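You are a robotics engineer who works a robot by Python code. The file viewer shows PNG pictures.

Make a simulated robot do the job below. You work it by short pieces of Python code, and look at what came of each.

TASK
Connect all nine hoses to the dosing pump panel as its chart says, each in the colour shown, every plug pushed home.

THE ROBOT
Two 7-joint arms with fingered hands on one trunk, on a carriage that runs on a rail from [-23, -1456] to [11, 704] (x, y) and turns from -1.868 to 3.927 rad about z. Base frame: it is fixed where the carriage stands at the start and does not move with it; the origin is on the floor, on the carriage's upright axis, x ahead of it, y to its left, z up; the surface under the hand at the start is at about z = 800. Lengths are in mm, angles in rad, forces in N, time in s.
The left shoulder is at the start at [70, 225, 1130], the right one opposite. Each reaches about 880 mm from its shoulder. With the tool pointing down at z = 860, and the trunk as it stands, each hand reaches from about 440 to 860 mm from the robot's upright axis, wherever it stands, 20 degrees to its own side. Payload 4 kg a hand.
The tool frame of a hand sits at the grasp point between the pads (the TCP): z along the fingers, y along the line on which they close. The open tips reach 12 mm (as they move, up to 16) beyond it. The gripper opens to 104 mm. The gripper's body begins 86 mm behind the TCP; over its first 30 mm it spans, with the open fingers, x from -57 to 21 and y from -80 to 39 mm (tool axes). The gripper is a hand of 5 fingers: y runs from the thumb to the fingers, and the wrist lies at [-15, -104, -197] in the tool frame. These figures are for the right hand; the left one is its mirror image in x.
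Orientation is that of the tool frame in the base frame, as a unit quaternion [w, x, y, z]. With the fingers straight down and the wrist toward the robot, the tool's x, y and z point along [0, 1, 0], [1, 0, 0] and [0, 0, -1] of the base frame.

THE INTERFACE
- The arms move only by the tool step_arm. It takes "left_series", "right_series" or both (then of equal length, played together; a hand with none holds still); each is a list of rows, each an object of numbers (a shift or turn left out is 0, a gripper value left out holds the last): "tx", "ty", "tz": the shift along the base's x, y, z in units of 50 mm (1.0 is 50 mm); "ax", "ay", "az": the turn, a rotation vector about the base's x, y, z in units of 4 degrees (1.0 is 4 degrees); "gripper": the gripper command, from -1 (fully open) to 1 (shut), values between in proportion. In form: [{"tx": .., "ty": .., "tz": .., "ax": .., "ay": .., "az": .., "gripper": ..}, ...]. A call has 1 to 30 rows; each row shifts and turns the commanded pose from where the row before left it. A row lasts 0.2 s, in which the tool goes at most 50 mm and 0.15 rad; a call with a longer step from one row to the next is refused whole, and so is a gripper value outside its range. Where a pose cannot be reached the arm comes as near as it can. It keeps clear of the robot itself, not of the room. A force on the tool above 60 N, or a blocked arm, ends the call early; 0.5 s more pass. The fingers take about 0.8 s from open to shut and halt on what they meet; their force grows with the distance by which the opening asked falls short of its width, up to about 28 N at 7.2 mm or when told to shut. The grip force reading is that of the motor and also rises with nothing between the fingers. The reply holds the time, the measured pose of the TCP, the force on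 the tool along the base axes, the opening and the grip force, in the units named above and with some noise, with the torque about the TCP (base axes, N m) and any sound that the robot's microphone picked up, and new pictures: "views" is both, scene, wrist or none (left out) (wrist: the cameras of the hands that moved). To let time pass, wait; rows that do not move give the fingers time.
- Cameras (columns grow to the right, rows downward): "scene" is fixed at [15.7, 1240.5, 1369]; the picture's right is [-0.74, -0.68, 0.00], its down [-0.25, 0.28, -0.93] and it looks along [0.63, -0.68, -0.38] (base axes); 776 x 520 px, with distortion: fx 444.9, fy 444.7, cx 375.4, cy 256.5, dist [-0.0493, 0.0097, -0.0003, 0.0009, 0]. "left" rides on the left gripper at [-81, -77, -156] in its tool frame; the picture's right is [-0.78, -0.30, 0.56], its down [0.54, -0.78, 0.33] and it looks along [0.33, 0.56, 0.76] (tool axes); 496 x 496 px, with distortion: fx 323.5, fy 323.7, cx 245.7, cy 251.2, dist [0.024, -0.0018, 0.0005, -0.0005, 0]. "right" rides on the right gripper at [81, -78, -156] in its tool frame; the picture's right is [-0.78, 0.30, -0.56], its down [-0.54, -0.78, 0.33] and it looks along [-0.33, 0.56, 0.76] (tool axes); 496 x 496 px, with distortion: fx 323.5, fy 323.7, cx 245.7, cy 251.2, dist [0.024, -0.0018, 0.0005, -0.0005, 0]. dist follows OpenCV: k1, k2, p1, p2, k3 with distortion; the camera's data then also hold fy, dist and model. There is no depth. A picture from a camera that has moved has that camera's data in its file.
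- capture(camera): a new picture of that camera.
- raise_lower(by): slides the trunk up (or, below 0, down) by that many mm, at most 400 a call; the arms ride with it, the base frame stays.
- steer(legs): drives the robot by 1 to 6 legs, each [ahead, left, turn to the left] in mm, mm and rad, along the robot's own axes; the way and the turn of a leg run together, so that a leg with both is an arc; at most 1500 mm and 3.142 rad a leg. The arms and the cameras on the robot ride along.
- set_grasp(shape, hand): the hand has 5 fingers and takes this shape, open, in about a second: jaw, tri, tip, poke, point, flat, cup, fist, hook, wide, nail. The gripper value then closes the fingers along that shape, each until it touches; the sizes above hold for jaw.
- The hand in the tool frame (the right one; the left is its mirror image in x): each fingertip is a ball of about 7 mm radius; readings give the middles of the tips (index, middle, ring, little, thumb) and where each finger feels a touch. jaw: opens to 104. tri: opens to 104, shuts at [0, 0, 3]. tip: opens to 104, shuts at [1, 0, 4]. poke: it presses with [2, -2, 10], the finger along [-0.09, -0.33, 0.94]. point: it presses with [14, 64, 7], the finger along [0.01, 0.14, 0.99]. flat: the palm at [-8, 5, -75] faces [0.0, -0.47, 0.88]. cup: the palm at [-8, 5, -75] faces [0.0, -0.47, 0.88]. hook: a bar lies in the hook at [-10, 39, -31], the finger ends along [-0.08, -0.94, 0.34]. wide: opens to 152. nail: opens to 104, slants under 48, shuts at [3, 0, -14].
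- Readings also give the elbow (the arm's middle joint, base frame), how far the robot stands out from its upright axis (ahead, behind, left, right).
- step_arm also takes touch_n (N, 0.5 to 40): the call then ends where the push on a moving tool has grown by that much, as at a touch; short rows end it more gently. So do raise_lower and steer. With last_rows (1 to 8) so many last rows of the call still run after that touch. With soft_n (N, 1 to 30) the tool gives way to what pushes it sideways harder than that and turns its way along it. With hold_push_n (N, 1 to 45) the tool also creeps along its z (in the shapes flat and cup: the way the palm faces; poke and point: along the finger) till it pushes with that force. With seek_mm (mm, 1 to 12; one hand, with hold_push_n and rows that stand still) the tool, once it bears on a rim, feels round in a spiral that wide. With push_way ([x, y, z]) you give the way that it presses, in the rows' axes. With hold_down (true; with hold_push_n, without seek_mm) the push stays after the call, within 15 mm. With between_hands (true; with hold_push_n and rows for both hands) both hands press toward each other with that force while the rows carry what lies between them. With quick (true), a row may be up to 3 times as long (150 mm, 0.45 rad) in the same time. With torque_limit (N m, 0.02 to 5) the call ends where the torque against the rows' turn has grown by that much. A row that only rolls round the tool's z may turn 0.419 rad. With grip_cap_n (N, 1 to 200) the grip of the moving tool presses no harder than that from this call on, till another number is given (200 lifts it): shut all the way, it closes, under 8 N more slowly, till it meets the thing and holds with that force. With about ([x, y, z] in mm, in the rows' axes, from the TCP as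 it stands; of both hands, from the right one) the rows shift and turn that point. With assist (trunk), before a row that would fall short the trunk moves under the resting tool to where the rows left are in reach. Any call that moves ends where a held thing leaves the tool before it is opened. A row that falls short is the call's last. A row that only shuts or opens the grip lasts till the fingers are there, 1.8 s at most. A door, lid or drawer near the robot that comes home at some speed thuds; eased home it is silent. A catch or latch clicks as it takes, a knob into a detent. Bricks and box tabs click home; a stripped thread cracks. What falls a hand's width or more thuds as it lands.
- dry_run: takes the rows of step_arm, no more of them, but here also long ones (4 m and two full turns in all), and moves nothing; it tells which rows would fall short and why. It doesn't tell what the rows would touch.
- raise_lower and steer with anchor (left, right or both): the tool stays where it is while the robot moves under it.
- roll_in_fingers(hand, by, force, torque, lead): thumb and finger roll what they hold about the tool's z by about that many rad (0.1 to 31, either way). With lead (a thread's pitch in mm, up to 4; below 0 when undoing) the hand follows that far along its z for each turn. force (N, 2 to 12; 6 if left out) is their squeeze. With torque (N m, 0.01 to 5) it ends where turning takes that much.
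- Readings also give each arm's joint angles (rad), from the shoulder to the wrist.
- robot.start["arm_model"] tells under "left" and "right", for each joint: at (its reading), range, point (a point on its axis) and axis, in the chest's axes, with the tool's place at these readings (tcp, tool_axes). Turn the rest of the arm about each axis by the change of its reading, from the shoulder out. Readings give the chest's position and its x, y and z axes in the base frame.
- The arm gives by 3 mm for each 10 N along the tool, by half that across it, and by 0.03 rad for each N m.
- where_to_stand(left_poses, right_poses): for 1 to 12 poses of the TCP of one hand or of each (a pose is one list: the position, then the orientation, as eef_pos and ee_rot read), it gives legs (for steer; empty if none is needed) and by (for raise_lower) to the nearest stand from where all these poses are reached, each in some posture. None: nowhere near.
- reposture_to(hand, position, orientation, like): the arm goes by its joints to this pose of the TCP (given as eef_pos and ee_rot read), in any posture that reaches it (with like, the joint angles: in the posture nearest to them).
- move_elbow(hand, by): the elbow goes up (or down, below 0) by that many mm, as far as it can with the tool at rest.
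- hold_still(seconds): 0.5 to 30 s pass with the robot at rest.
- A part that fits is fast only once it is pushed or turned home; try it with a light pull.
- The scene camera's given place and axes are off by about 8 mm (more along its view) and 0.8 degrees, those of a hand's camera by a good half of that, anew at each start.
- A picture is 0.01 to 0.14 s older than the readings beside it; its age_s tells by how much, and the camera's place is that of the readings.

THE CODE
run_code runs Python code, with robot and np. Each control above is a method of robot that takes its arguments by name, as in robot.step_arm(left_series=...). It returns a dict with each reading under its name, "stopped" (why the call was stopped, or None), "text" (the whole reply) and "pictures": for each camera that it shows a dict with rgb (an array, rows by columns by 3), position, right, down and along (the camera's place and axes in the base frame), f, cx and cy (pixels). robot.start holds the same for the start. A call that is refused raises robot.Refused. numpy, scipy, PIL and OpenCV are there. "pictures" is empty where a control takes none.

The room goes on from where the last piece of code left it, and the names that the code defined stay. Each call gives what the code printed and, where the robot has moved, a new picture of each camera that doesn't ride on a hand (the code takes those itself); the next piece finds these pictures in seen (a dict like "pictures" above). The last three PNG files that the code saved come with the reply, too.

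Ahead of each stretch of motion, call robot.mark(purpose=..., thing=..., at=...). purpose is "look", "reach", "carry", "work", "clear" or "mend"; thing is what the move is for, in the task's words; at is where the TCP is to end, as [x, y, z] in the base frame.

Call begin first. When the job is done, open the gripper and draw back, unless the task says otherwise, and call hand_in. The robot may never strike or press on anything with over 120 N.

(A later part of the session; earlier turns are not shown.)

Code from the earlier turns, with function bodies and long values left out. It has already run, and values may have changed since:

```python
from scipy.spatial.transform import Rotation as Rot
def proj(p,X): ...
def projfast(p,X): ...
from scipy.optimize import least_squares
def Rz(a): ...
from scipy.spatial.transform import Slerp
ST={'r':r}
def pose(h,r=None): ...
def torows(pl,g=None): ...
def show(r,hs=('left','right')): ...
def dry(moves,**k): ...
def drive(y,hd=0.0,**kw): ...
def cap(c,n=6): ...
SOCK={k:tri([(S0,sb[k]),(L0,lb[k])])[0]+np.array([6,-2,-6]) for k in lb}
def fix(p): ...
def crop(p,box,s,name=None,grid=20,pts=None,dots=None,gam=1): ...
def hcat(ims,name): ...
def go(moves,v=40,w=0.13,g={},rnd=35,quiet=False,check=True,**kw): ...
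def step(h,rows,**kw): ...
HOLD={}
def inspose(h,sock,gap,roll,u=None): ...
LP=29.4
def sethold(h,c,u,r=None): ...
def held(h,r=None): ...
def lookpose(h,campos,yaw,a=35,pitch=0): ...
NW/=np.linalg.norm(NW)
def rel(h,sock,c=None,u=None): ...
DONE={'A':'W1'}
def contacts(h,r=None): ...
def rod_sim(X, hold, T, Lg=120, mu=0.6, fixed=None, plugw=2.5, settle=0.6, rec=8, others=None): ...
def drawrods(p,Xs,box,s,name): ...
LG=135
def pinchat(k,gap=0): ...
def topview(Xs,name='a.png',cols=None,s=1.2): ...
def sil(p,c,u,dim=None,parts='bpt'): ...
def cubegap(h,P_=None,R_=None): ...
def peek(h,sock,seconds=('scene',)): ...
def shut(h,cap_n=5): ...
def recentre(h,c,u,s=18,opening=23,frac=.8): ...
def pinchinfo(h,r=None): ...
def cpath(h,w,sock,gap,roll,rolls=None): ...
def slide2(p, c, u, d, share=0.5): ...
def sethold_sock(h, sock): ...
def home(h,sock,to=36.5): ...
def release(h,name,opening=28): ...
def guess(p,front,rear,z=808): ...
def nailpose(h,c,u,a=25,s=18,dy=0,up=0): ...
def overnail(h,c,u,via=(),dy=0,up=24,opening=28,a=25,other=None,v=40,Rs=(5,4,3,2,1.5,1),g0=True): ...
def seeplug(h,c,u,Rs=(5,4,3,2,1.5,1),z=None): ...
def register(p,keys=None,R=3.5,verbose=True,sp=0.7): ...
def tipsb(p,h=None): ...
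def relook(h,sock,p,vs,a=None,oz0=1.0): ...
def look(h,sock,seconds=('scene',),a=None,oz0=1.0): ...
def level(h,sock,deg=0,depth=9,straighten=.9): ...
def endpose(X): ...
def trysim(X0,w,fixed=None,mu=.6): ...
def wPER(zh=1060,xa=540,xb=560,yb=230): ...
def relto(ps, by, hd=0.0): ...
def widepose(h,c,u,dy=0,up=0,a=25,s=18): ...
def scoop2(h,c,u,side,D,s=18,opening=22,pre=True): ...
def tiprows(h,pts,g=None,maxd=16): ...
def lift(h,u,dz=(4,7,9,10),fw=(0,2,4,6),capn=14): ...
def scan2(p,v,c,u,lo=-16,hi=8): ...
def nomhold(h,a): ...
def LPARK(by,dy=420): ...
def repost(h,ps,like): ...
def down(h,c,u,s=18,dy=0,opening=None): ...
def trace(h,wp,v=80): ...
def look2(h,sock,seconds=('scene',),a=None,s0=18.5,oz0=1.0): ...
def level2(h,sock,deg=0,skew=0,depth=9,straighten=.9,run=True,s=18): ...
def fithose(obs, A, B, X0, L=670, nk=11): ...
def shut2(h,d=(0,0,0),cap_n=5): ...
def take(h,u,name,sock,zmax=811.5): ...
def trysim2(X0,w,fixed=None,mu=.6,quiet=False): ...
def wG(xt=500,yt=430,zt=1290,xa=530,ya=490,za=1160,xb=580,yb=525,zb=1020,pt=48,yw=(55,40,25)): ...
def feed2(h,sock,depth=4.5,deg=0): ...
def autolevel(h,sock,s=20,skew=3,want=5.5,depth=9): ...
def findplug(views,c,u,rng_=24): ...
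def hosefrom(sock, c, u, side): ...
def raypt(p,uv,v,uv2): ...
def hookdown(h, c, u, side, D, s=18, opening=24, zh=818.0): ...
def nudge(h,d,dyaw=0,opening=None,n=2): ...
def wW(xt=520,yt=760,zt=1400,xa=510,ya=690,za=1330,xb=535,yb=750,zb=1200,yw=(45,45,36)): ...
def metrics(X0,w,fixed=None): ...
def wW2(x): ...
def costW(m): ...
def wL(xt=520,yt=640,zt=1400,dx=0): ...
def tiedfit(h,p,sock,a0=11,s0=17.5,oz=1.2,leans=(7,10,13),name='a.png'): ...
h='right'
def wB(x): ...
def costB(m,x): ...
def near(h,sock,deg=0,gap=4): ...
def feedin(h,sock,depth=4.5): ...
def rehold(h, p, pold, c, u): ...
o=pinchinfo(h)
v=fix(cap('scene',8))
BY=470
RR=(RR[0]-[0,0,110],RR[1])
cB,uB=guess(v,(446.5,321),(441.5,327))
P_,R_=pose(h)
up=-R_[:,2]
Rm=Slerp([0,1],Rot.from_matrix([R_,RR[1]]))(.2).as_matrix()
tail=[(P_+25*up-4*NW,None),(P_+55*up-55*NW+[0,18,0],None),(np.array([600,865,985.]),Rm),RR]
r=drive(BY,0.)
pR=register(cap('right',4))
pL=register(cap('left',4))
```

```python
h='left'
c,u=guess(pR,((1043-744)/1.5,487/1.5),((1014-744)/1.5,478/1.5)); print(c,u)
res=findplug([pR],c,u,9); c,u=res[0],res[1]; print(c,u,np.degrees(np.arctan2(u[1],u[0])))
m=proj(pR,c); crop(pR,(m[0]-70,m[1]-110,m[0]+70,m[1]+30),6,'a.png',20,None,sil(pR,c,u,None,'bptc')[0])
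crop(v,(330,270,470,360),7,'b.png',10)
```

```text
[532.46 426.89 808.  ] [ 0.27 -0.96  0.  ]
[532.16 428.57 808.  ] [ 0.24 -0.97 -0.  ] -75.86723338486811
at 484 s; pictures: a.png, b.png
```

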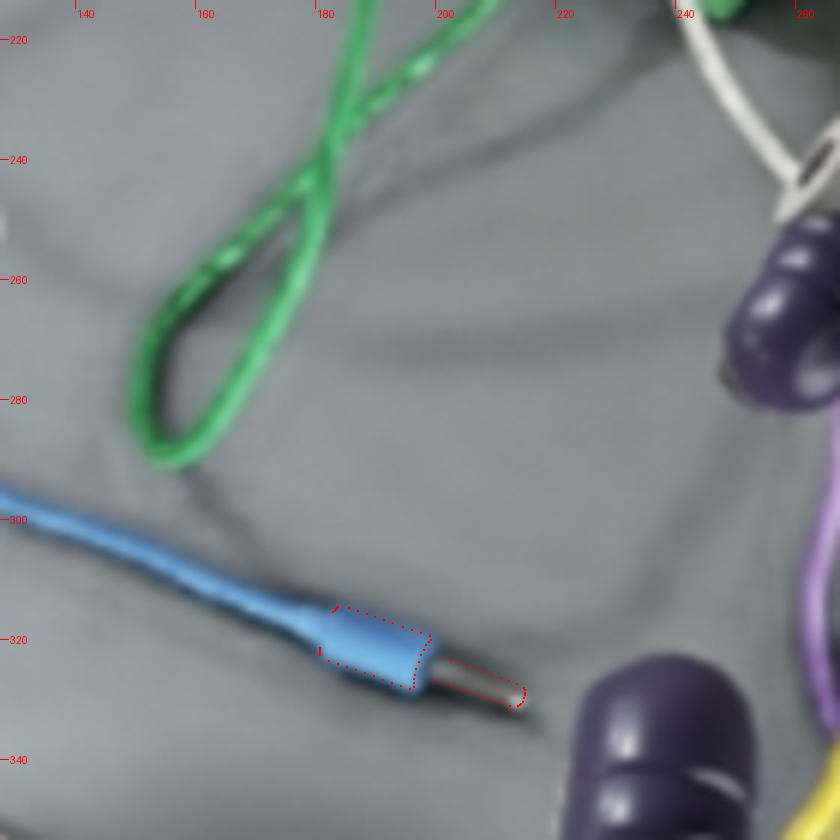

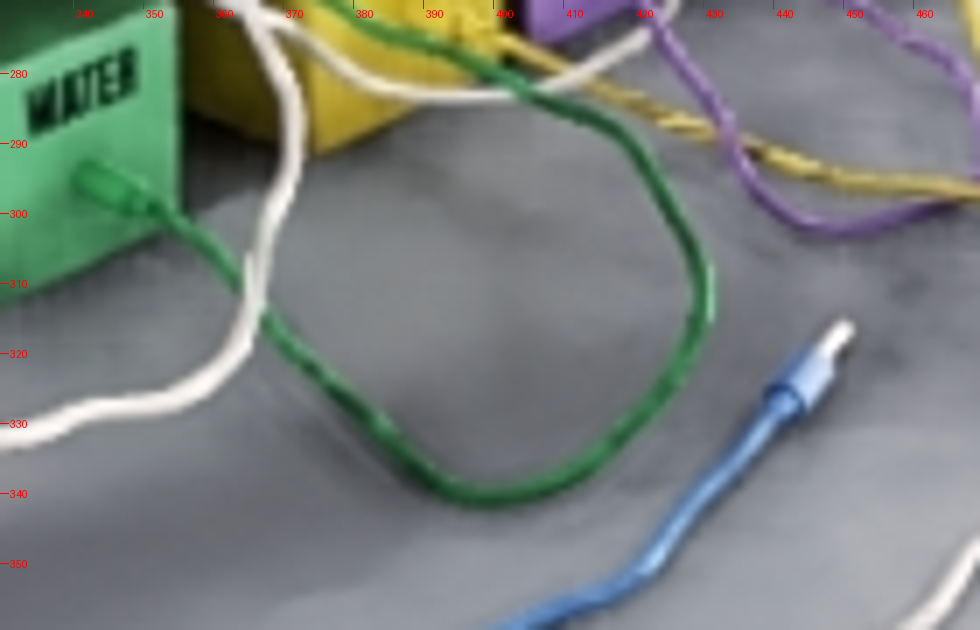

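```python
from scipy.interpolate import CubicSpline
t=np.linspace(0,np.pi,30); X0=np.c_[741-210*np.sin(t)**.7,542+0*t-30*np.sin(t),896+56*np.cos(t)-50*np.sin(t)]
obs=[(v,[(380,272.5),(392,277),(404,282),(416,287),(424,296),(429,305),(430.5,313),(428,321),(423,328),(414,336),(405,340),(396,340),(388,334),(378,325),(368,316),(358,304)]),
     (pR,[(188.5,215),(185,230),(181.5,242),(179,255),(173,268),(166,281),(160,288),(154,289),(151,283),(152,272),(158,263),(168,254),(178,245),(188,232),(198,224),(208,215)])]
XG,e=fithose(obs,SOCK['FL'],SOCK['WAT'],X0,L=535); print(e); print(XG[::8].round())
tg=nailpose(h,c,u,25,18,0,24); wp=[(tg[0]+[-20,25,90],tg[1]),tg]; dry({h:wp}); trace(h,wp)
```

```text
0.4248597098527504
[[741. 542. 953.]
 [705. 538. 947.]
 [671. 529. 937.]
 [637. 516. 926.]
 [605. 501. 918.]
 [568. 500. 912.]
 [536. 508. 899.]
 [525. 506. 867.]
 [533. 514. 832.]
 [553. 530. 804.]
 [583. 541. 786.]
 [615. 551. 795.]
 [646. 557. 816.]
 [678. 556. 826.]
 [711. 547. 835.]]
14 rows: every row is in reach
left fingertips at the last pose, as now bent (base frame): [[546.0, 451.0, 833.0], [518.0, 468.0, 859.0], [511.0, 485.0, 858.0], [507.0, 497.0, 860.0], [509.0, 442.0, 834.0]]
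[453. 477. 983.] [ 0.66  0.68 -0.78  2.    1.51 -0.88  0.09] e 0.0 m 0.51 elb [247. 904. 995.] wr [ 445.  672. 1092.]
[465. 475. 967.] [ 0.74  0.74 -0.94  2.08  1.17 -0.77  0.55] e 0.0 m 0.44 elb [ 252.  920. 1017.] wr [ 421.  657. 1089.]
[477. 473. 952.] [ 0.76  0.72 -1.01  2.13  0.81 -0.87  0.99] e 0.0 m 0.38 elb [ 259.  912. 1014.] wr [ 401.  634. 1087.]
[488. 471. 936.] [ 0.79  0.65 -1.09  2.15  0.56 -1.07  1.32] e 0.0 m 0.37 elb [ 275.  893. 1010.] wr [ 388.  603. 1086.]
[500. 469. 920.] [ 0.86  0.56 -1.19  2.12  0.41 -1.29  1.59] e 0.0 m 0.40 elb [ 299.  868. 1014.] wr [ 383.  567. 1084.]
[513. 462. 890.] [ 0.85  0.46 -1.23  2.02  0.32 -1.42  1.72] e 0.0 m 0.49 elb [308. 836. 999.] wr [ 390.  533. 1062.]
[524. 449. 842.] [ 0.65  0.36 -1.11  1.89  0.17 -1.36  1.58] e 0.0 m 0.62 elb [272. 804. 948.] wr [ 400.  518. 1016.]
[529. 442. 818.] [ 0.59  0.32 -1.07  1.82  0.11 -1.3   1.54] e 0.0 m 0.70 elb [259. 790. 933.] wr [406. 511. 991.]
at 484 s; pictures: scene
```

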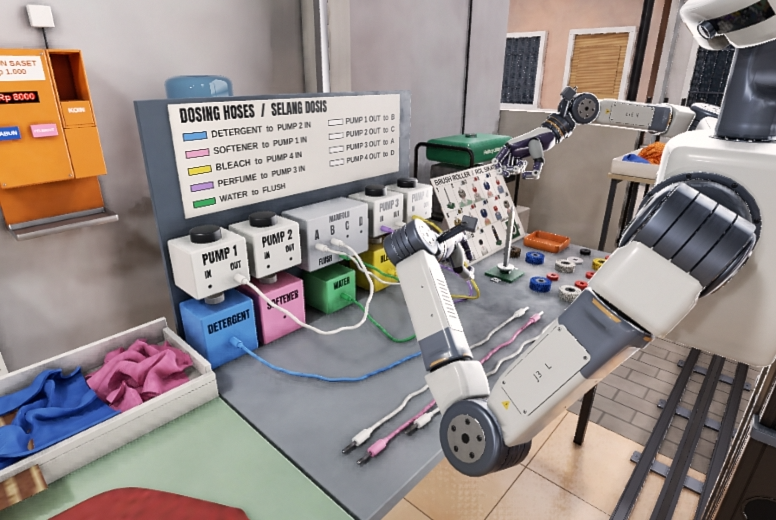

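```python
def fithose2(obs,A,B,X0,L=540,nk=11):
    s0=np.linspace(0,1,len(X0)); ks=np.linspace(0,1,nk); K0=np.array([np.interp(ks,s0,X0[:,j]) for j in range(3)]).T; ss=np.linspace(0,1,120)
    def cur(x): return CubicSpline(ks,np.r_[[A-38*NW],x.reshape(-1,3),[B-38*NW]],bc_type=((1,-L*NW),(1,L*NW)))(ss)
    def f(x):
        X=cur(x); r=[]
        for p,pl in obs:
            uv=projfast(p,X); a=uv[:-1];d=uv[1:]-a
            for q in np.array(pl,float):
                t=np.clip(((q-a)*d).sum(1)/((d*d).sum(1)+1e-9),0,1); r.append(np.linalg.norm(a+t[:,None]*d-q,axis=1).min()/.6)
        dl=np.linalg.norm(np.diff(X,axis=0),axis=1); return np.r_[r,(dl-dl.mean())[::3]*1.5,(dl.sum()-L)/15,(np.diff(X,2,axis=0)[::4]).ravel()*2,np.clip(804-X[::3,2],0,None)]
    s=least_squares(f,K0[1:-1].ravel()); return cur(s.x),np.sqrt(2*s.cost/len(s.fun))
obs3=obs+[(pL,[(150,420),(157,435),(158,452),(153,472),(145,492)])]
X0[:,2]=np.maximum(X0[:,2],806); XG,e=fithose2(obs3,SOCK['FL'],SOCK['WAT'],X0); print(e); print(XG[::8].round())
hcat([drawrods(pR,[XG],(120,140,260,330),4,None),drawrods(v,[XG],(330,250,470,360),5,None),drawrods(pL,[XG],(60,330,260,496),3,None)],'a.png')
```

```text
1.2176571069433328
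[[741. 542. 953.]
 [707. 536. 946.]
 [674. 528. 936.]
 [641. 518. 928.]
 [611. 502. 919.]
 [577. 499. 913.]
 [546. 505. 908.]
 [527. 503. 892.]
 [526. 508. 858.]
 [540. 522. 820.]
 [562. 535. 802.]
 [598. 546. 800.]
 [639. 554. 809.]
 [671. 556. 823.]
 [707. 548. 836.]]
at 484 s; pictures: a.png
```

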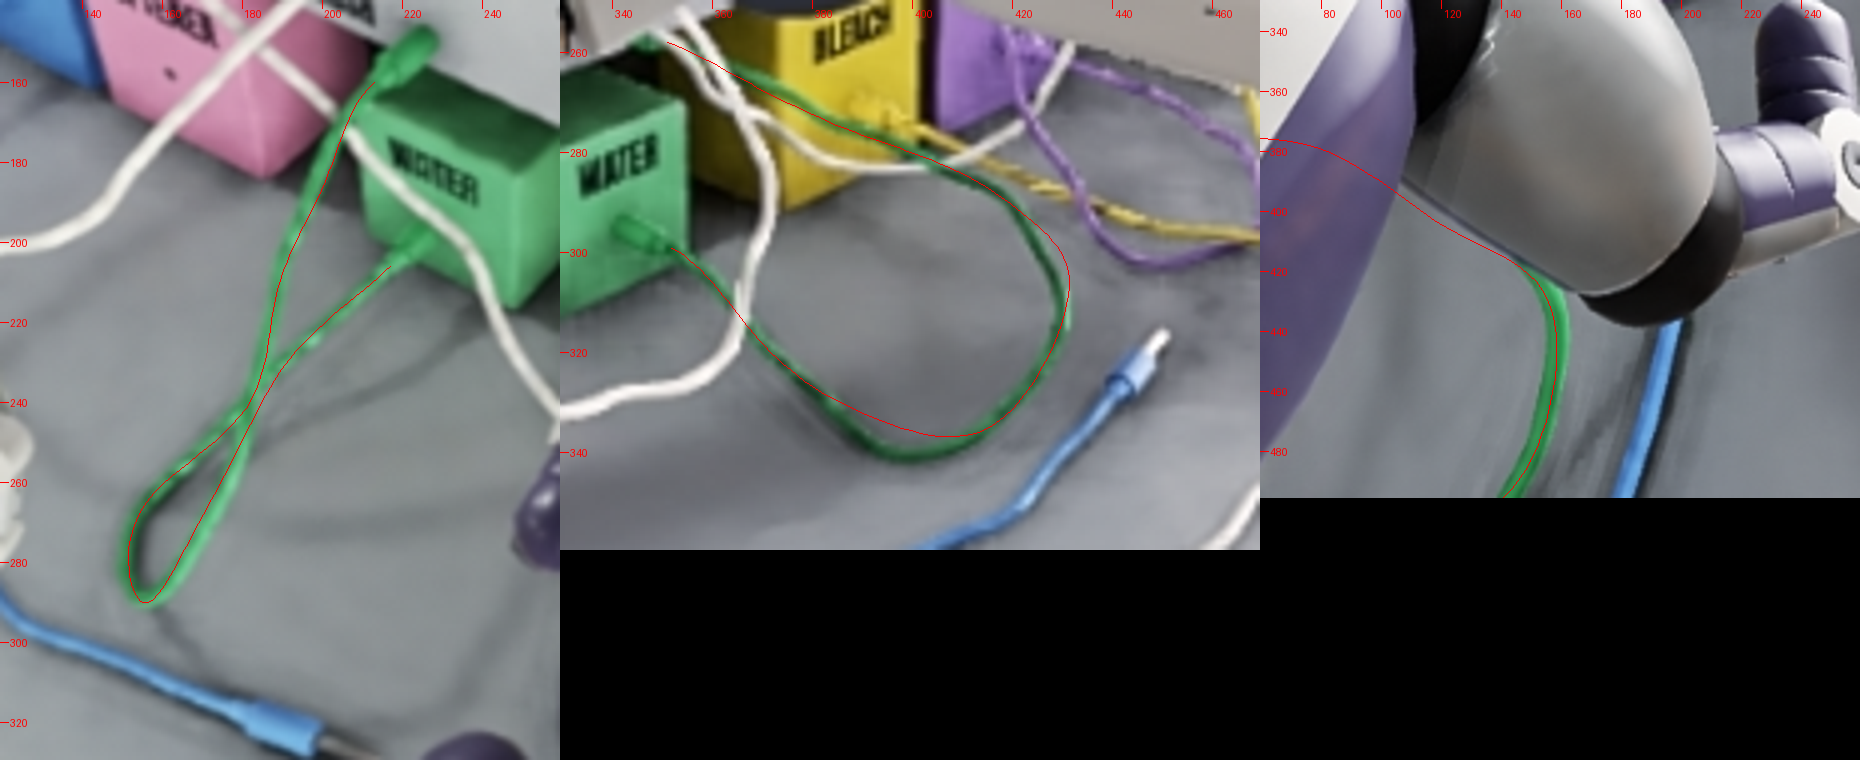

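```python
tg=nailpose(h,c,u,25,18,0,24); wp=[(np.array([495,420,915.]),tg[1]),(tg[0]+[-4,-16,22],tg[1]),tg]
robot.mark(purpose="reach",thing="blue hose",at=tg[0].round().tolist())
r=go({h:wp},g={h:24},rnd=25); c0,u0=c.copy(),u.copy(); c,u,p=seeplug(h,c,u); contacts(h)
pR=register(cap('right',4),verbose=False); crop(pR,(100,170,260,350),5,'b.png',20)
```

```text
left [526.7 442.8 817.7] F [-0.6 -0.3  0.2] w 24.1 gf 0.0 q [ 0.43  0.23 -0.9   1.84  0.03 -1.32  1.35] elb [225. 763. 904.]
  | left joints allow a turn about the tool's z of: [1.222, -0.873]
  err [-2.67  0.77  0.05] 0.42
plug [532.1  427.62 808.  ] [ 0.22 -0.97  0.  ] yaw -77.1 [0.27] [59] tips [543.76 451.81 830.69] [506.98 442.71 832.16]
  tips [543.8 451.8 830.7] [507.  442.7 832.2] touch [None, None, None, None, None] F [-0.6, -0.3, 0.2] w 24.1 gf 0.0 []
at 488 s; pictures: scene, a.png, b.png
```

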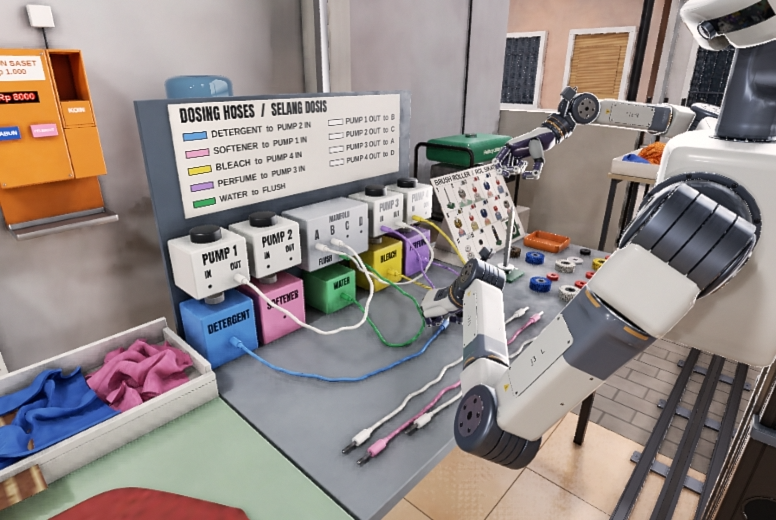

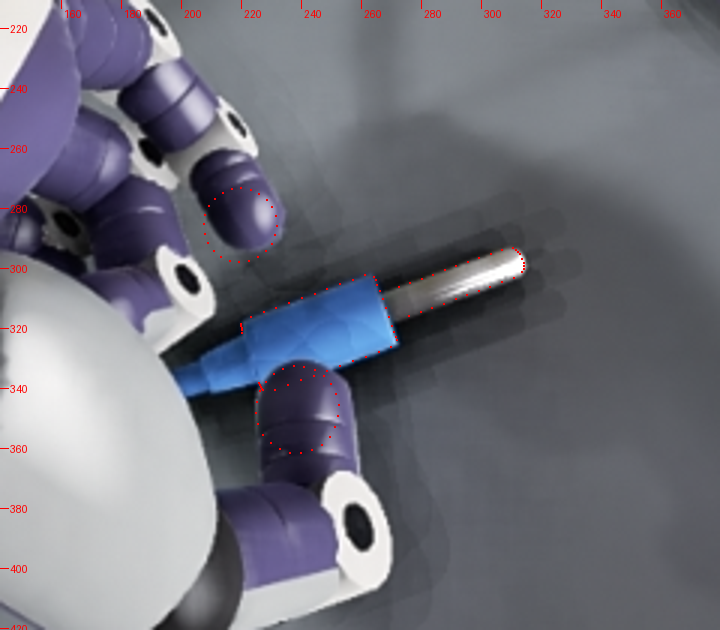

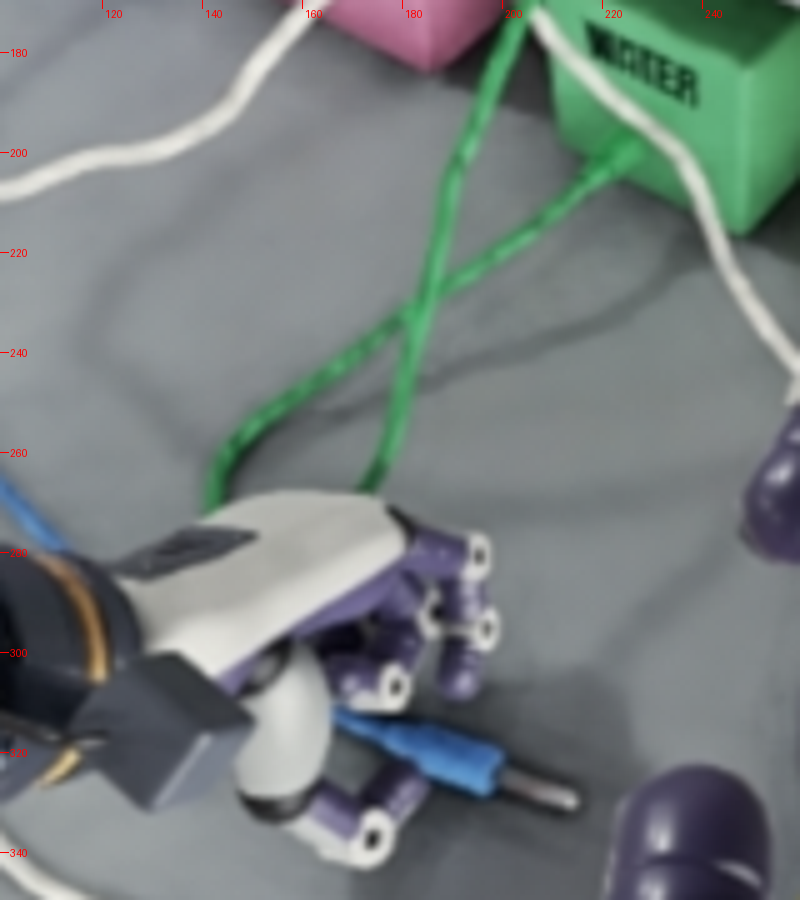

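```python
down(h,c,u,18); p=take(h,u,'blue hose','P2I')
cL,uL=held(h); pin=cL-18*uL; y_=np.degrees(np.arctan2(uL[1],uL[0]))
XB2=hosefrom('DET',c,u,0); XB2=rod_sim(XB2,lambda t:(c+(cL-c)*t,u),.3,LG,.6,fixed=(SOCK['DET'],NW))[0]
w=[(pin,y_,1),([505,435,900],y_+3,12),([495,510,1050],-55,25),([570,680,1075],-20,18),([685,748,1008],0,5),(pinchat('P2I',41),0,0),(pinchat('P2I',0),0,0)]
X,fr=trysim2(XB2,w,(SOCK['DET'],NW)); topview([fr[0],fr[10],fr[16],fr[22],X],'b.png')
wp=cpath(h,w[1:-2],'P2I',13,0); dry({h:wp},v=34); trace(h,wp)
```

```text
tips [549.7 446.2 808.5] [511.8 438.8 808.9] touch [None, [527.4, 459.8, 811.1], None, None, None] F [0.1, 0.1, 0.9] w 24.4 gf 0.2 ["stopped in row 8 (left hand): the force on the tool changed by as much as was asked; the commanded pose now lies on the row's line, as far along as the tool got"]
 mid [530.74 442.51 808.71] want [528.08 445.17 808.  ]
  tips [539.2 444.3 808.5] [514.  440.3 808.9] touch [[535.5, 444.2, 806.2], None, None, None, [520.0, 440.0, 809.6]] F [-1.0, 0.0, 2.9] w 8.8 gf 4.9 []
 mid [526.62 442.28 808.69]
  tips [542.  430.9 834.3] [517.7 428.4 838.9] touch [[537.5, 430.7, 835.3], None, None, None, [522.8, 429.2, 837.9]] F [-0.6, -0.2, -0.7] w 4.8 gf 6.1 []
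  alts [(94.5, 22.8, 1.4), (94.5, 22.8, 1.4), (94.5, 22.8, 1.4), (94.5, 22.8, 1.4), (94.5, 22.8, 1.4), (94.5, 22.8, 1.4)]
tip [538.14 385.15 836.95] pitch 2.2 yaw -81.1 | lean,skew,grip,oy,oz [22.77 -5.03 15.95  1.35  1.42]
  pinch: out [-0.9  0.9] tips [ -4.4   9.4 -10.3] [ -3.2 -14.9 -15.7] w 4.8 gf 6.1
(array([784., 857., 850.]), -1) yaw max 18.3 end 12.5 | pitch max 29.8 end -19.4 [-12. -18. -12.  -4.   4.   9.  12.] [-17. -21. -29. -29. -23. -22. -19.] minx 512 end x 784..784 y max 857
20 rows: every row is in reach
left fingertips at the last pose, as now bent (base frame): [[725.0, 763.0, 986.0], [696.0, 750.0, 1024.0], [679.0, 745.0, 1024.0], [666.0, 743.0, 1024.0], [725.0, 739.0, 989.0]]
[520. 429. 857.] [ 0.6   0.31 -1.06  1.91  0.12 -1.35  1.61] e 0.0 m 0.60 elb [263. 790. 936.] wr [ 391.  509. 1022.]
[506. 447. 924.] [ 0.55  0.33 -0.95  2.12  0.08 -1.48  1.69] e 0.0 m 0.40 elb [250. 795. 928.] wr [ 362.  531. 1072.]
[503. 479. 989.] [ 0.52  0.27 -0.81  2.27 -0.   -1.67  1.72] e 0.0 m 0.25 elb [246. 778. 920.] wr [ 340.  550. 1124.]
[ 509.  520. 1040.] [ 0.46  0.09 -0.6   2.34 -0.18 -1.84  1.58] e 0.0 m 0.17 elb [236. 721. 904.] wr [ 331.  566. 1168.]
[ 536.  585. 1052.] [ 0.45 -0.05 -0.41  2.3  -0.39 -1.9   1.4 ] e 0.0 m 0.10 elb [235. 676. 904.] wr [ 357.  587. 1186.]
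[ 565.  651. 1060.] [ 0.51 -0.12 -0.26  2.19 -0.57 -1.91  1.32] e 0.0 m 0.10 elb [254. 655. 917.] wr [ 396.  608. 1201.]
[ 609.  699. 1045.] [ 0.61 -0.13 -0.16  1.97 -0.69 -1.88  1.37] e 0.0 m 0.13 elb [280. 654. 936.] wr [ 463.  622. 1197.]
[ 664.  733. 1012.] [ 0.73 -0.12 -0.1   1.62 -0.75 -1.83  1.5 ] e 0.0 m 0.17 elb [312. 660. 964.] wr [ 551.  631. 1176.]
[704. 751. 988.] [ 0.85 -0.1  -0.08  1.32 -0.73 -1.79  1.6 ] e 0.0 m 0.21 elb [340. 669. 994.] wr [ 613.  640. 1159.]
[725. 754. 974.] [ 0.93 -0.07 -0.11  1.14 -0.67 -1.76  1.64] e 0.0 m 0.24 elb [ 355.  679. 1014.] wr [ 643.  643. 1150.]
at 493 s; pictures: scene, a.png, b.png
```

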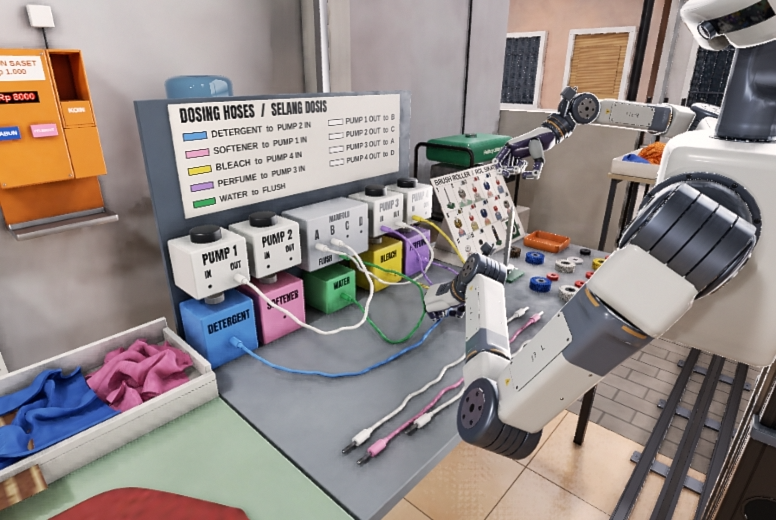

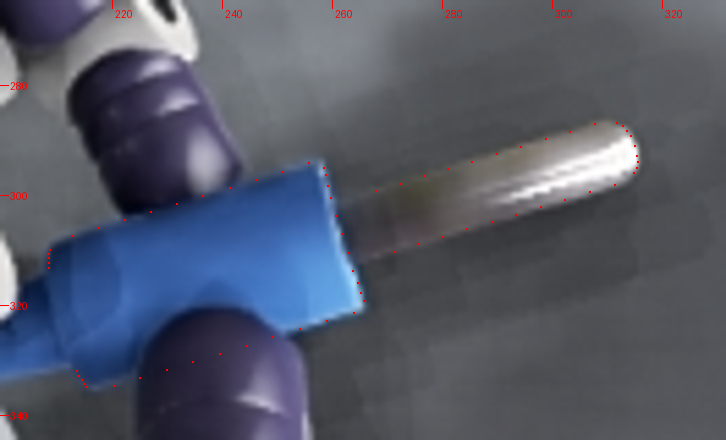

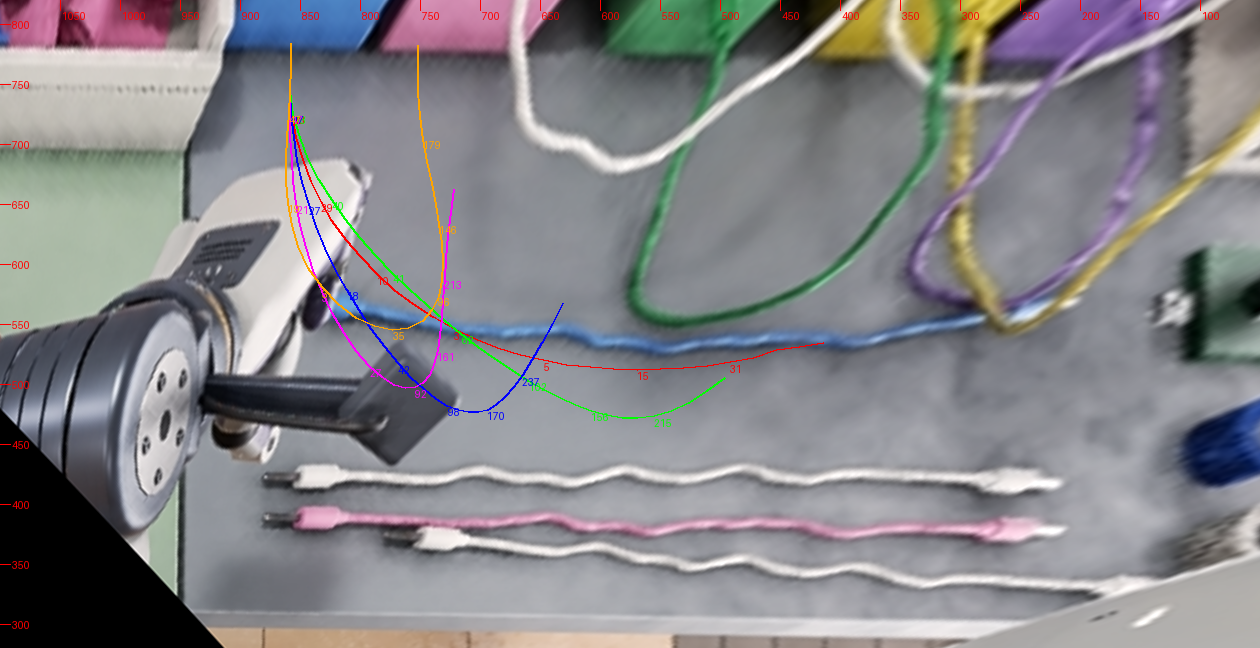

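```python
w=[(pin,y_,1),([500,440,905],y_,10),([495,530,1030],-64,20),([570,685,1065],-22,15),([685,748,1008],0,5),(pinchat('P2I',41),0,0),(pinchat('P2I',0),0,0)]
X,fr=trysim2(XB2,w,(SOCK['DET'],NW))
wp=cpath(h,w[1:-2],'P2I',13,0); robot.mark(purpose="carry",thing="blue hose",at=wp[-1][0].round().tolist())
r=go({h:wp},v=34,g={h:0},grip_cap_n=14); pinchinfo(h)
p,vs,c,u,ds=look2(h,'P2I',('scene','right'),s0=16.5)
```

```text
(array([784., 857., 850.]), -1) yaw max 14.5 end 12.5 | pitch max 30.5 end -19.3 [ -8. -10.  -8.  -3.   4.   2.  13.] [-18. -24. -30. -31. -24. -13. -19.] minx 512 end x 784..784 y max 857
left [728.6 754.8 972.8] F [ 0.  -0.3 -0.1] w 3.8 gf 6.2 q [ 0.93 -0.   -0.21  1.15 -0.56 -1.8   1.71] elb [ 359.  696. 1017.]
  | left_touch: [[-2.5, 5.5, -10.5], -, -, -, [-4.2, -8.8, -12.5]]
  | left joints allow a turn about the tool's z of: [3.84, -1.047]
  err [ 3.25  0.83 -1.57] 0.57
  pinch: out [0.1 2.2] tips [ -3.    8.5 -10.4] [ -4.3 -13.9 -14.8] w 3.8 gf 6.2
  reg left {'SOF': [-0.1, 0.1], 'P1I': [-0.0, 0.1], 'P2I': [-0.0, -0.2], 'P2O': [0.1, -0.0]} [-1.66 -0.6  -0.89  2.07 -1.39 -1.66]
[('scene', 3, None), ('right', 6, array([-0.83,  0.28,  0.42,  2.87,  0.33,  0.45]))]
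  alts [(71.4, 13.9, 0.6), (65.0, 16.4, 2.5), (62.7, 20.7, 1.0), (62.6, 23.6, 1.0), (62.5, 20.8, 0.6), (61.7, 21.0, 0.5)]
tip [770.27 757.02 991.53] pitch 9.1 yaw 6.9 | lean,skew,grip,oy,oz [13.9   2.18 16.12  0.26  0.58]
rel [-12.08   5.28   5.12] [7.65 9.04]
scan scene 6.6 [5 4 3 3 2 2 2 1 1 2 2 3 2 1 1 3 6 9 9 8 6 4 0 4 7]
scan right 3.3 [ 2  2  3  3  3  3  5  7  8  9 11 11 10 10  9  8  6  7  7  7  8  9 10 10 11]
at 498 s; pictures: scene, a.png
```

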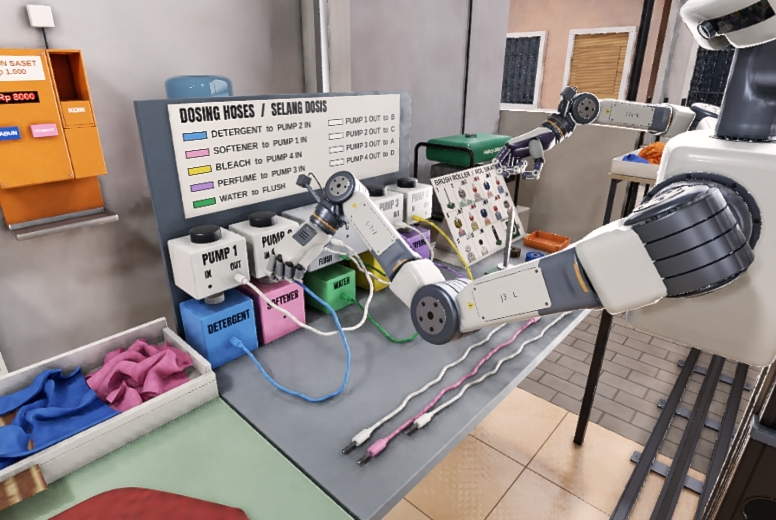

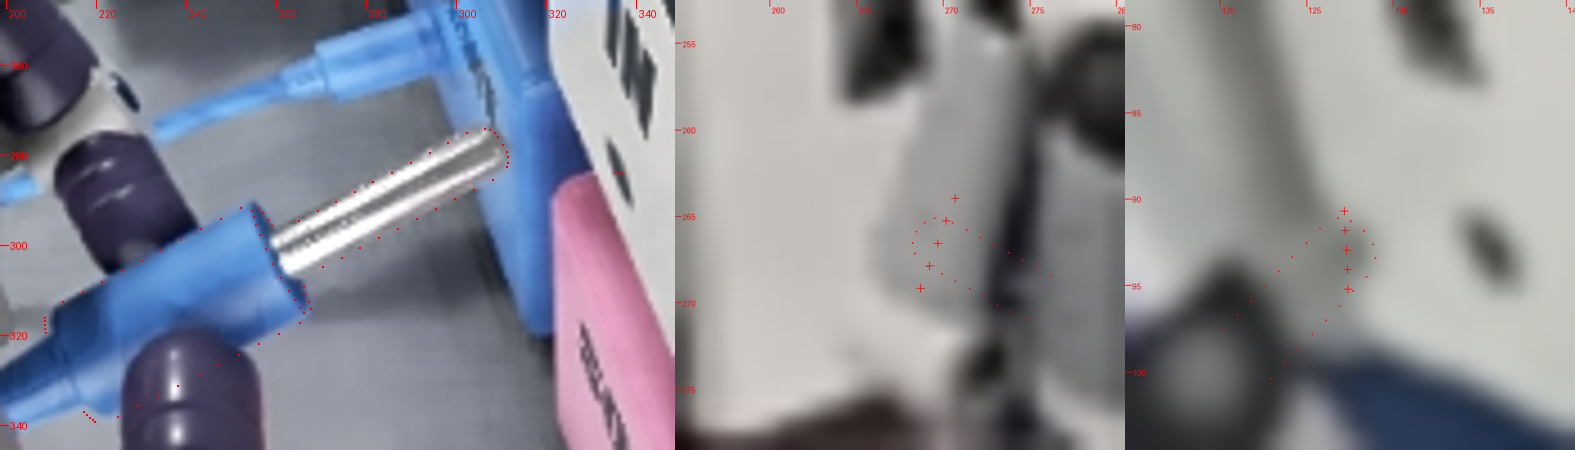

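```python
c2,u2=tiedfit(h,p,'P2I',a0=12,s0=16.5,oz=1.3,leans=(7,10,13,16),name='b.png')
v=vs[1]; m=proj(v,c+20*u)
hcat([crop(v,(m[0]-16,m[1]-14,m[0]+18,m[1]+14),20,None,5,proj(v,SOCK['P2I']),sil(v,cc,uu,None,'bptc')[0]) for cc,uu in ((c,u),(c2,u2))],'a.png')
```

```text
alts [(75.0, 13.8, 1.4), (74.2, 13.9, 1.5), (74.0, 13.9, 1.4), (73.2, 13.9, 1.4), (66.7, 16.6, 1.6), (62.1, 17.4, 1.7)]
tip [770.19 757.43 990.81] pitch 9.2 yaw 6.8 | lean,skew,grip,oy,oz [13.79  2.13 15.94  0.72  1.38]
rel [-12.17   5.68   4.39] [7.6  9.14]
at 498 s; pictures: b.png, a.png
```

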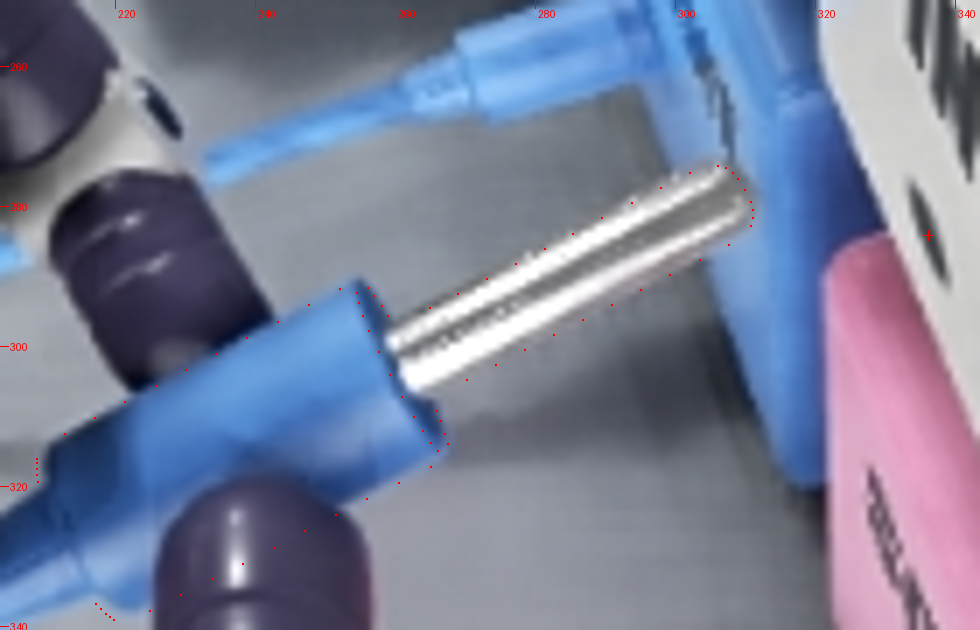

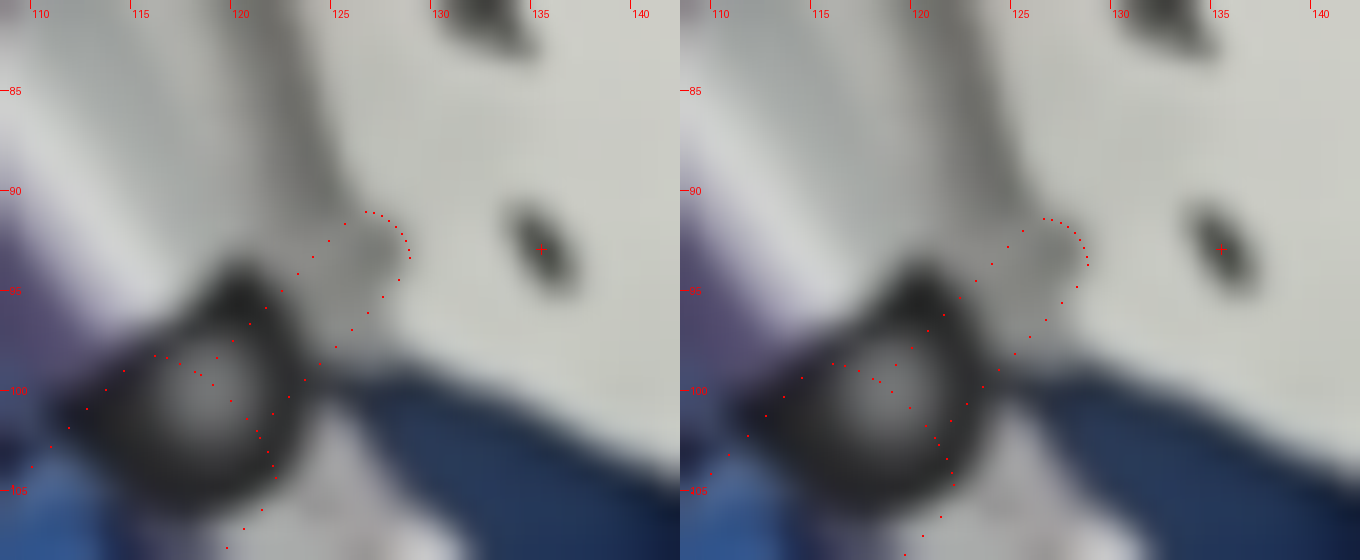

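```python
def near(h,sock,deg=0,yaw=0,gap=4):
    P_,R_=pose(h); c,u=held(h); tip=c+LP*u; t=HOLD[h][0]; sg=1 if h=='right' else -1; ey=np.array([-NW[1],NW[0],0]); ez=np.array([0,0,1.])
    e,_=rel(h,sock); d=(-gap-e[0])*NW; l=-e[1]*ey-e[2]*ez; pl=[]
    for a,b in ((0,0),(.3,.55),(.6,.9),(.85,1),(1,1)):
        Ri=Rz(np.radians(yaw)*b)@R_@Rot.from_rotvec([0,sg*np.radians(deg)*b,0]).as_matrix(); pl.append((tip+d*a+l*b-Ri@t,Ri))
    print('cube at depth',round(cubegap(h,pl[-1][0]+(4.5+4)*NW,pl[-1][1])[0],1))
    r=step(h,torows(pl)); print('at the hole',*rel(h,sock))
def recheck(h,sock,sec,a,oz=1.3,s0=17.5):
    p=register(cap(h,4)); v=register(cap(sec,16),verbose=False); print('was',*rel(h,sock)); c,u=tiedfit(h,p,sock,a0=a,s0=s0,oz=oz,leans=(a-3,a,a+3),name=None)
    m=proj(v,c+18*u); m2=proj(p,c+12*u); hh=int(30*v['f']/np.linalg.norm(c-v['position']))
    hcat([crop(p,(m2[0]-55,m2[1]-40,m2[0]+55,m2[1]+40),7,None,20,proj(p,SOCK[sock]),sil(p,c,u,None,p['parts'])[0]),crop(v,(m[0]-hh,m[1]-hh,m[0]+hh,m[1]+hh),280/hh,None,5,proj(v,SOCK[sock]),sil(v,c,u,None,'bptc')[0])],'a.png'); return p,v,c,u
sethold(h,c2,u2,p['r'])
robot.mark(purpose="work",thing="blue hose plug into PUMP 2 IN",at=inspose(h,'P2I',-29,0)[0].round().tolist())
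near(h,'P2I',3,-5); p,v,c,u=recheck(h,'P2I','right',13.5,s0=16)
```

```text
cube at depth 15.8
at the hole [-5.51 -1.59  0.47] [ 2.3  12.12]
  reg left {'SOF': [0.0, 0.3], 'P1I': [0.1, 0.1], 'P2I': [-0.1, -0.3], 'P2O': [0.0, 0.0]} [ 0.12  0.1  -0.94  3.33 -0.68  0.7 ]
was [-5.51 -1.59  0.47] [ 2.3  12.12]
  alts [(80.9, 9.3, 1.1), (70.0, 13.0, 1.5), (69.9, 13.1, 1.6), (68.7, 9.9, 1.4), (64.5, 15.8, 1.6), (61.0, 17.0, 1.7)]
tip [778.46 749.88 990.29] pitch 16.7 yaw 0.4 | lean,skew,grip,oy,oz [ 9.31  1.09 16.68  0.77  1.1 ]
rel [-3.78 -1.74  3.87] [ 1.27 16.47]
at 499 s; pictures: scene, a.png
```

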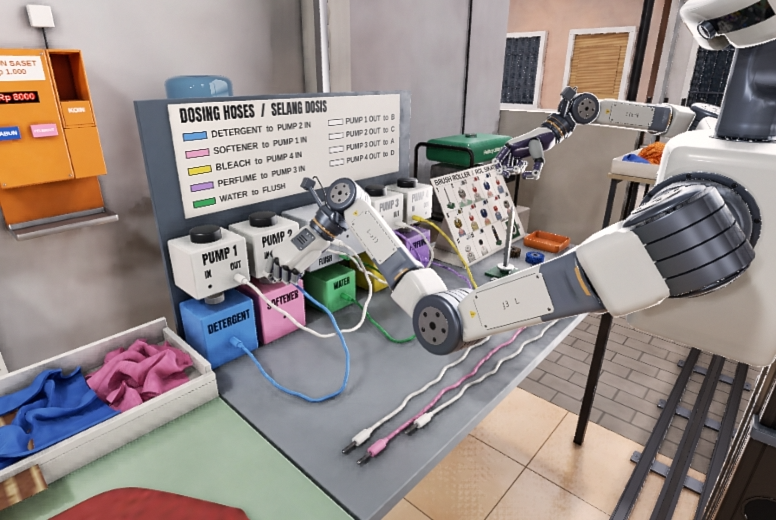

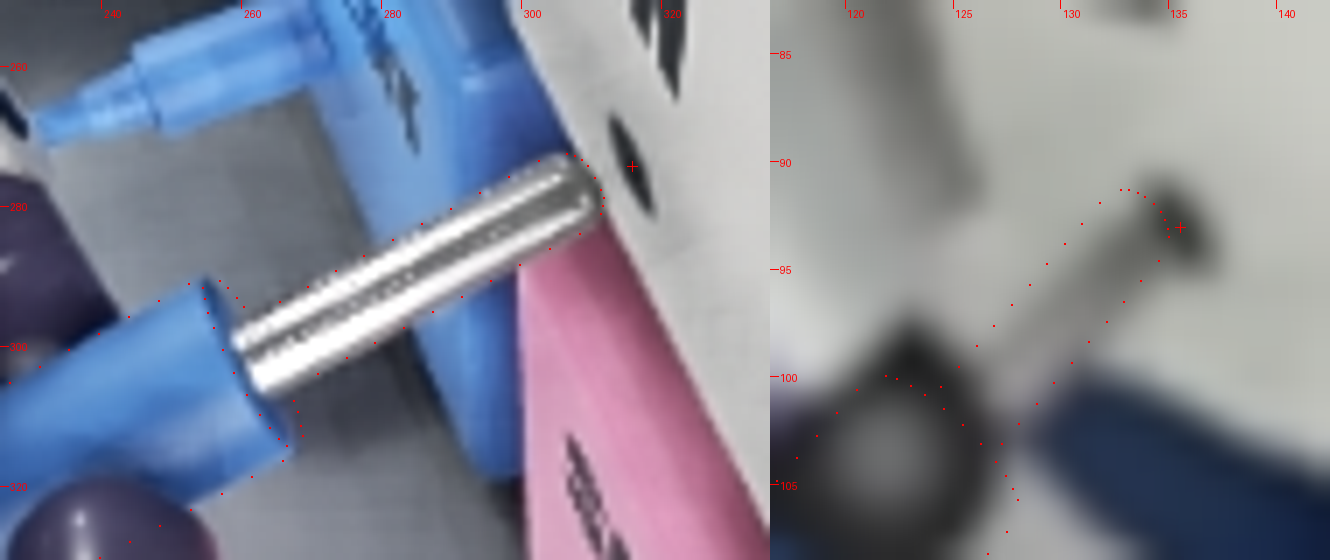

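```python
c1,u1=slide2(p,c,u,3.0,.1); sethold(h,c1,u1,p['r']); print(rel(h,'P2I'))
r=feedin(h,'P2I',4.5); p=peek(h,'P2I',('right',))
```

```text
(array([-3.19, -0.46,  1.22]), array([ 2.69, 13.58]))
fed [ 2.29  0.9  -0.88] [ 2.8  13.58] [-0.1, -0.3, 0.3] [] cube 20.8
at 501 s; pictures: scene, a.png
```

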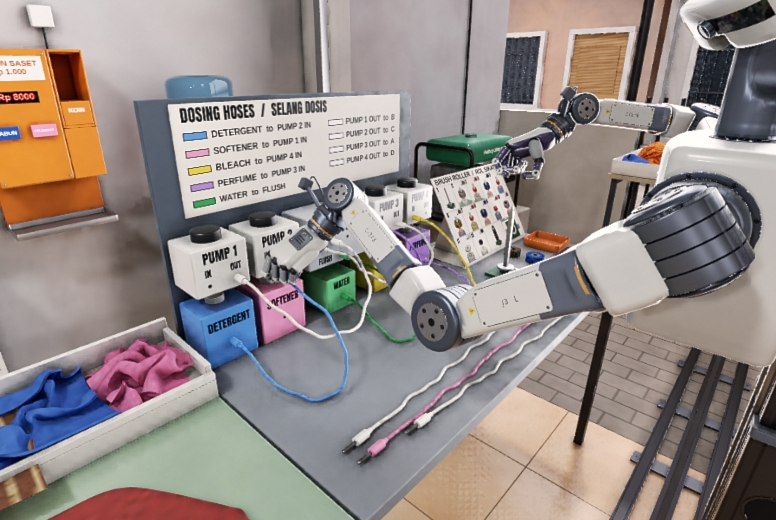

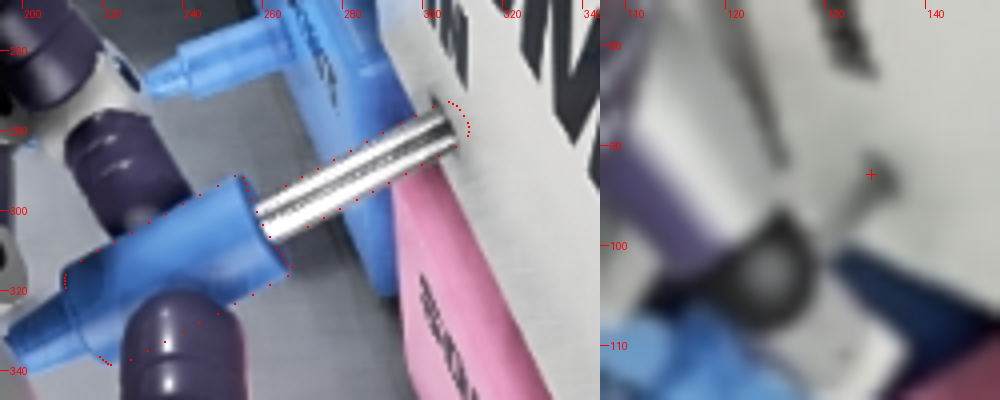

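```python
level2(h,'P2I',0,0,s=16); o=pinchinfo(h)
if o is not None and o<2.6: print(home(h,'P2I'))
p=peek(h,'P2I',('right',))
```

```text
cube along [np.float64(20.8), np.float64(19.7), np.float64(18.6), np.float64(17.5), np.float64(16.5), np.float64(15.4)] at 35: -10.6 lat [ 0.02  1.19 10.47]
level [ 9.74 -0.49  2.42] [0.17 1.33] [0.2, 1.0, -2.3] cube 14.2 []
  pinch: out [-0.7  0.5] tips [ -3.    8.5 -10.4] [ -3.2 -14.9 -13. ] w 3.8 gf 5.9
  pinch: out [-0.7  0.5] tips [ -3.    8.5 -10.4] [ -3.2 -14.9 -13. ] w 3.8 gf 5.9
  pinch: out [3.4 3.8] tips [ -3.2   8.8 -11.7] [ -1.1 -14.  -13.6] w 3.7 gf 23.9
half [21.62  1.75  1.93] [-5.7, 1.6, -0.5] []
  pinch: out [3.1 4.2] tips [ -3.2   8.8 -11.7] [ -1.1 -14.  -13.6] w 3.7 gf 23.5
push [35.11  1.25  0.34] [-11.51, 1.32, -1.16] ['heard: snap']
pull [30.14 -0.21 -0.16] [7.96, 1.0, -0.32] []
True
at 507 s; pictures: scene, a.png
```

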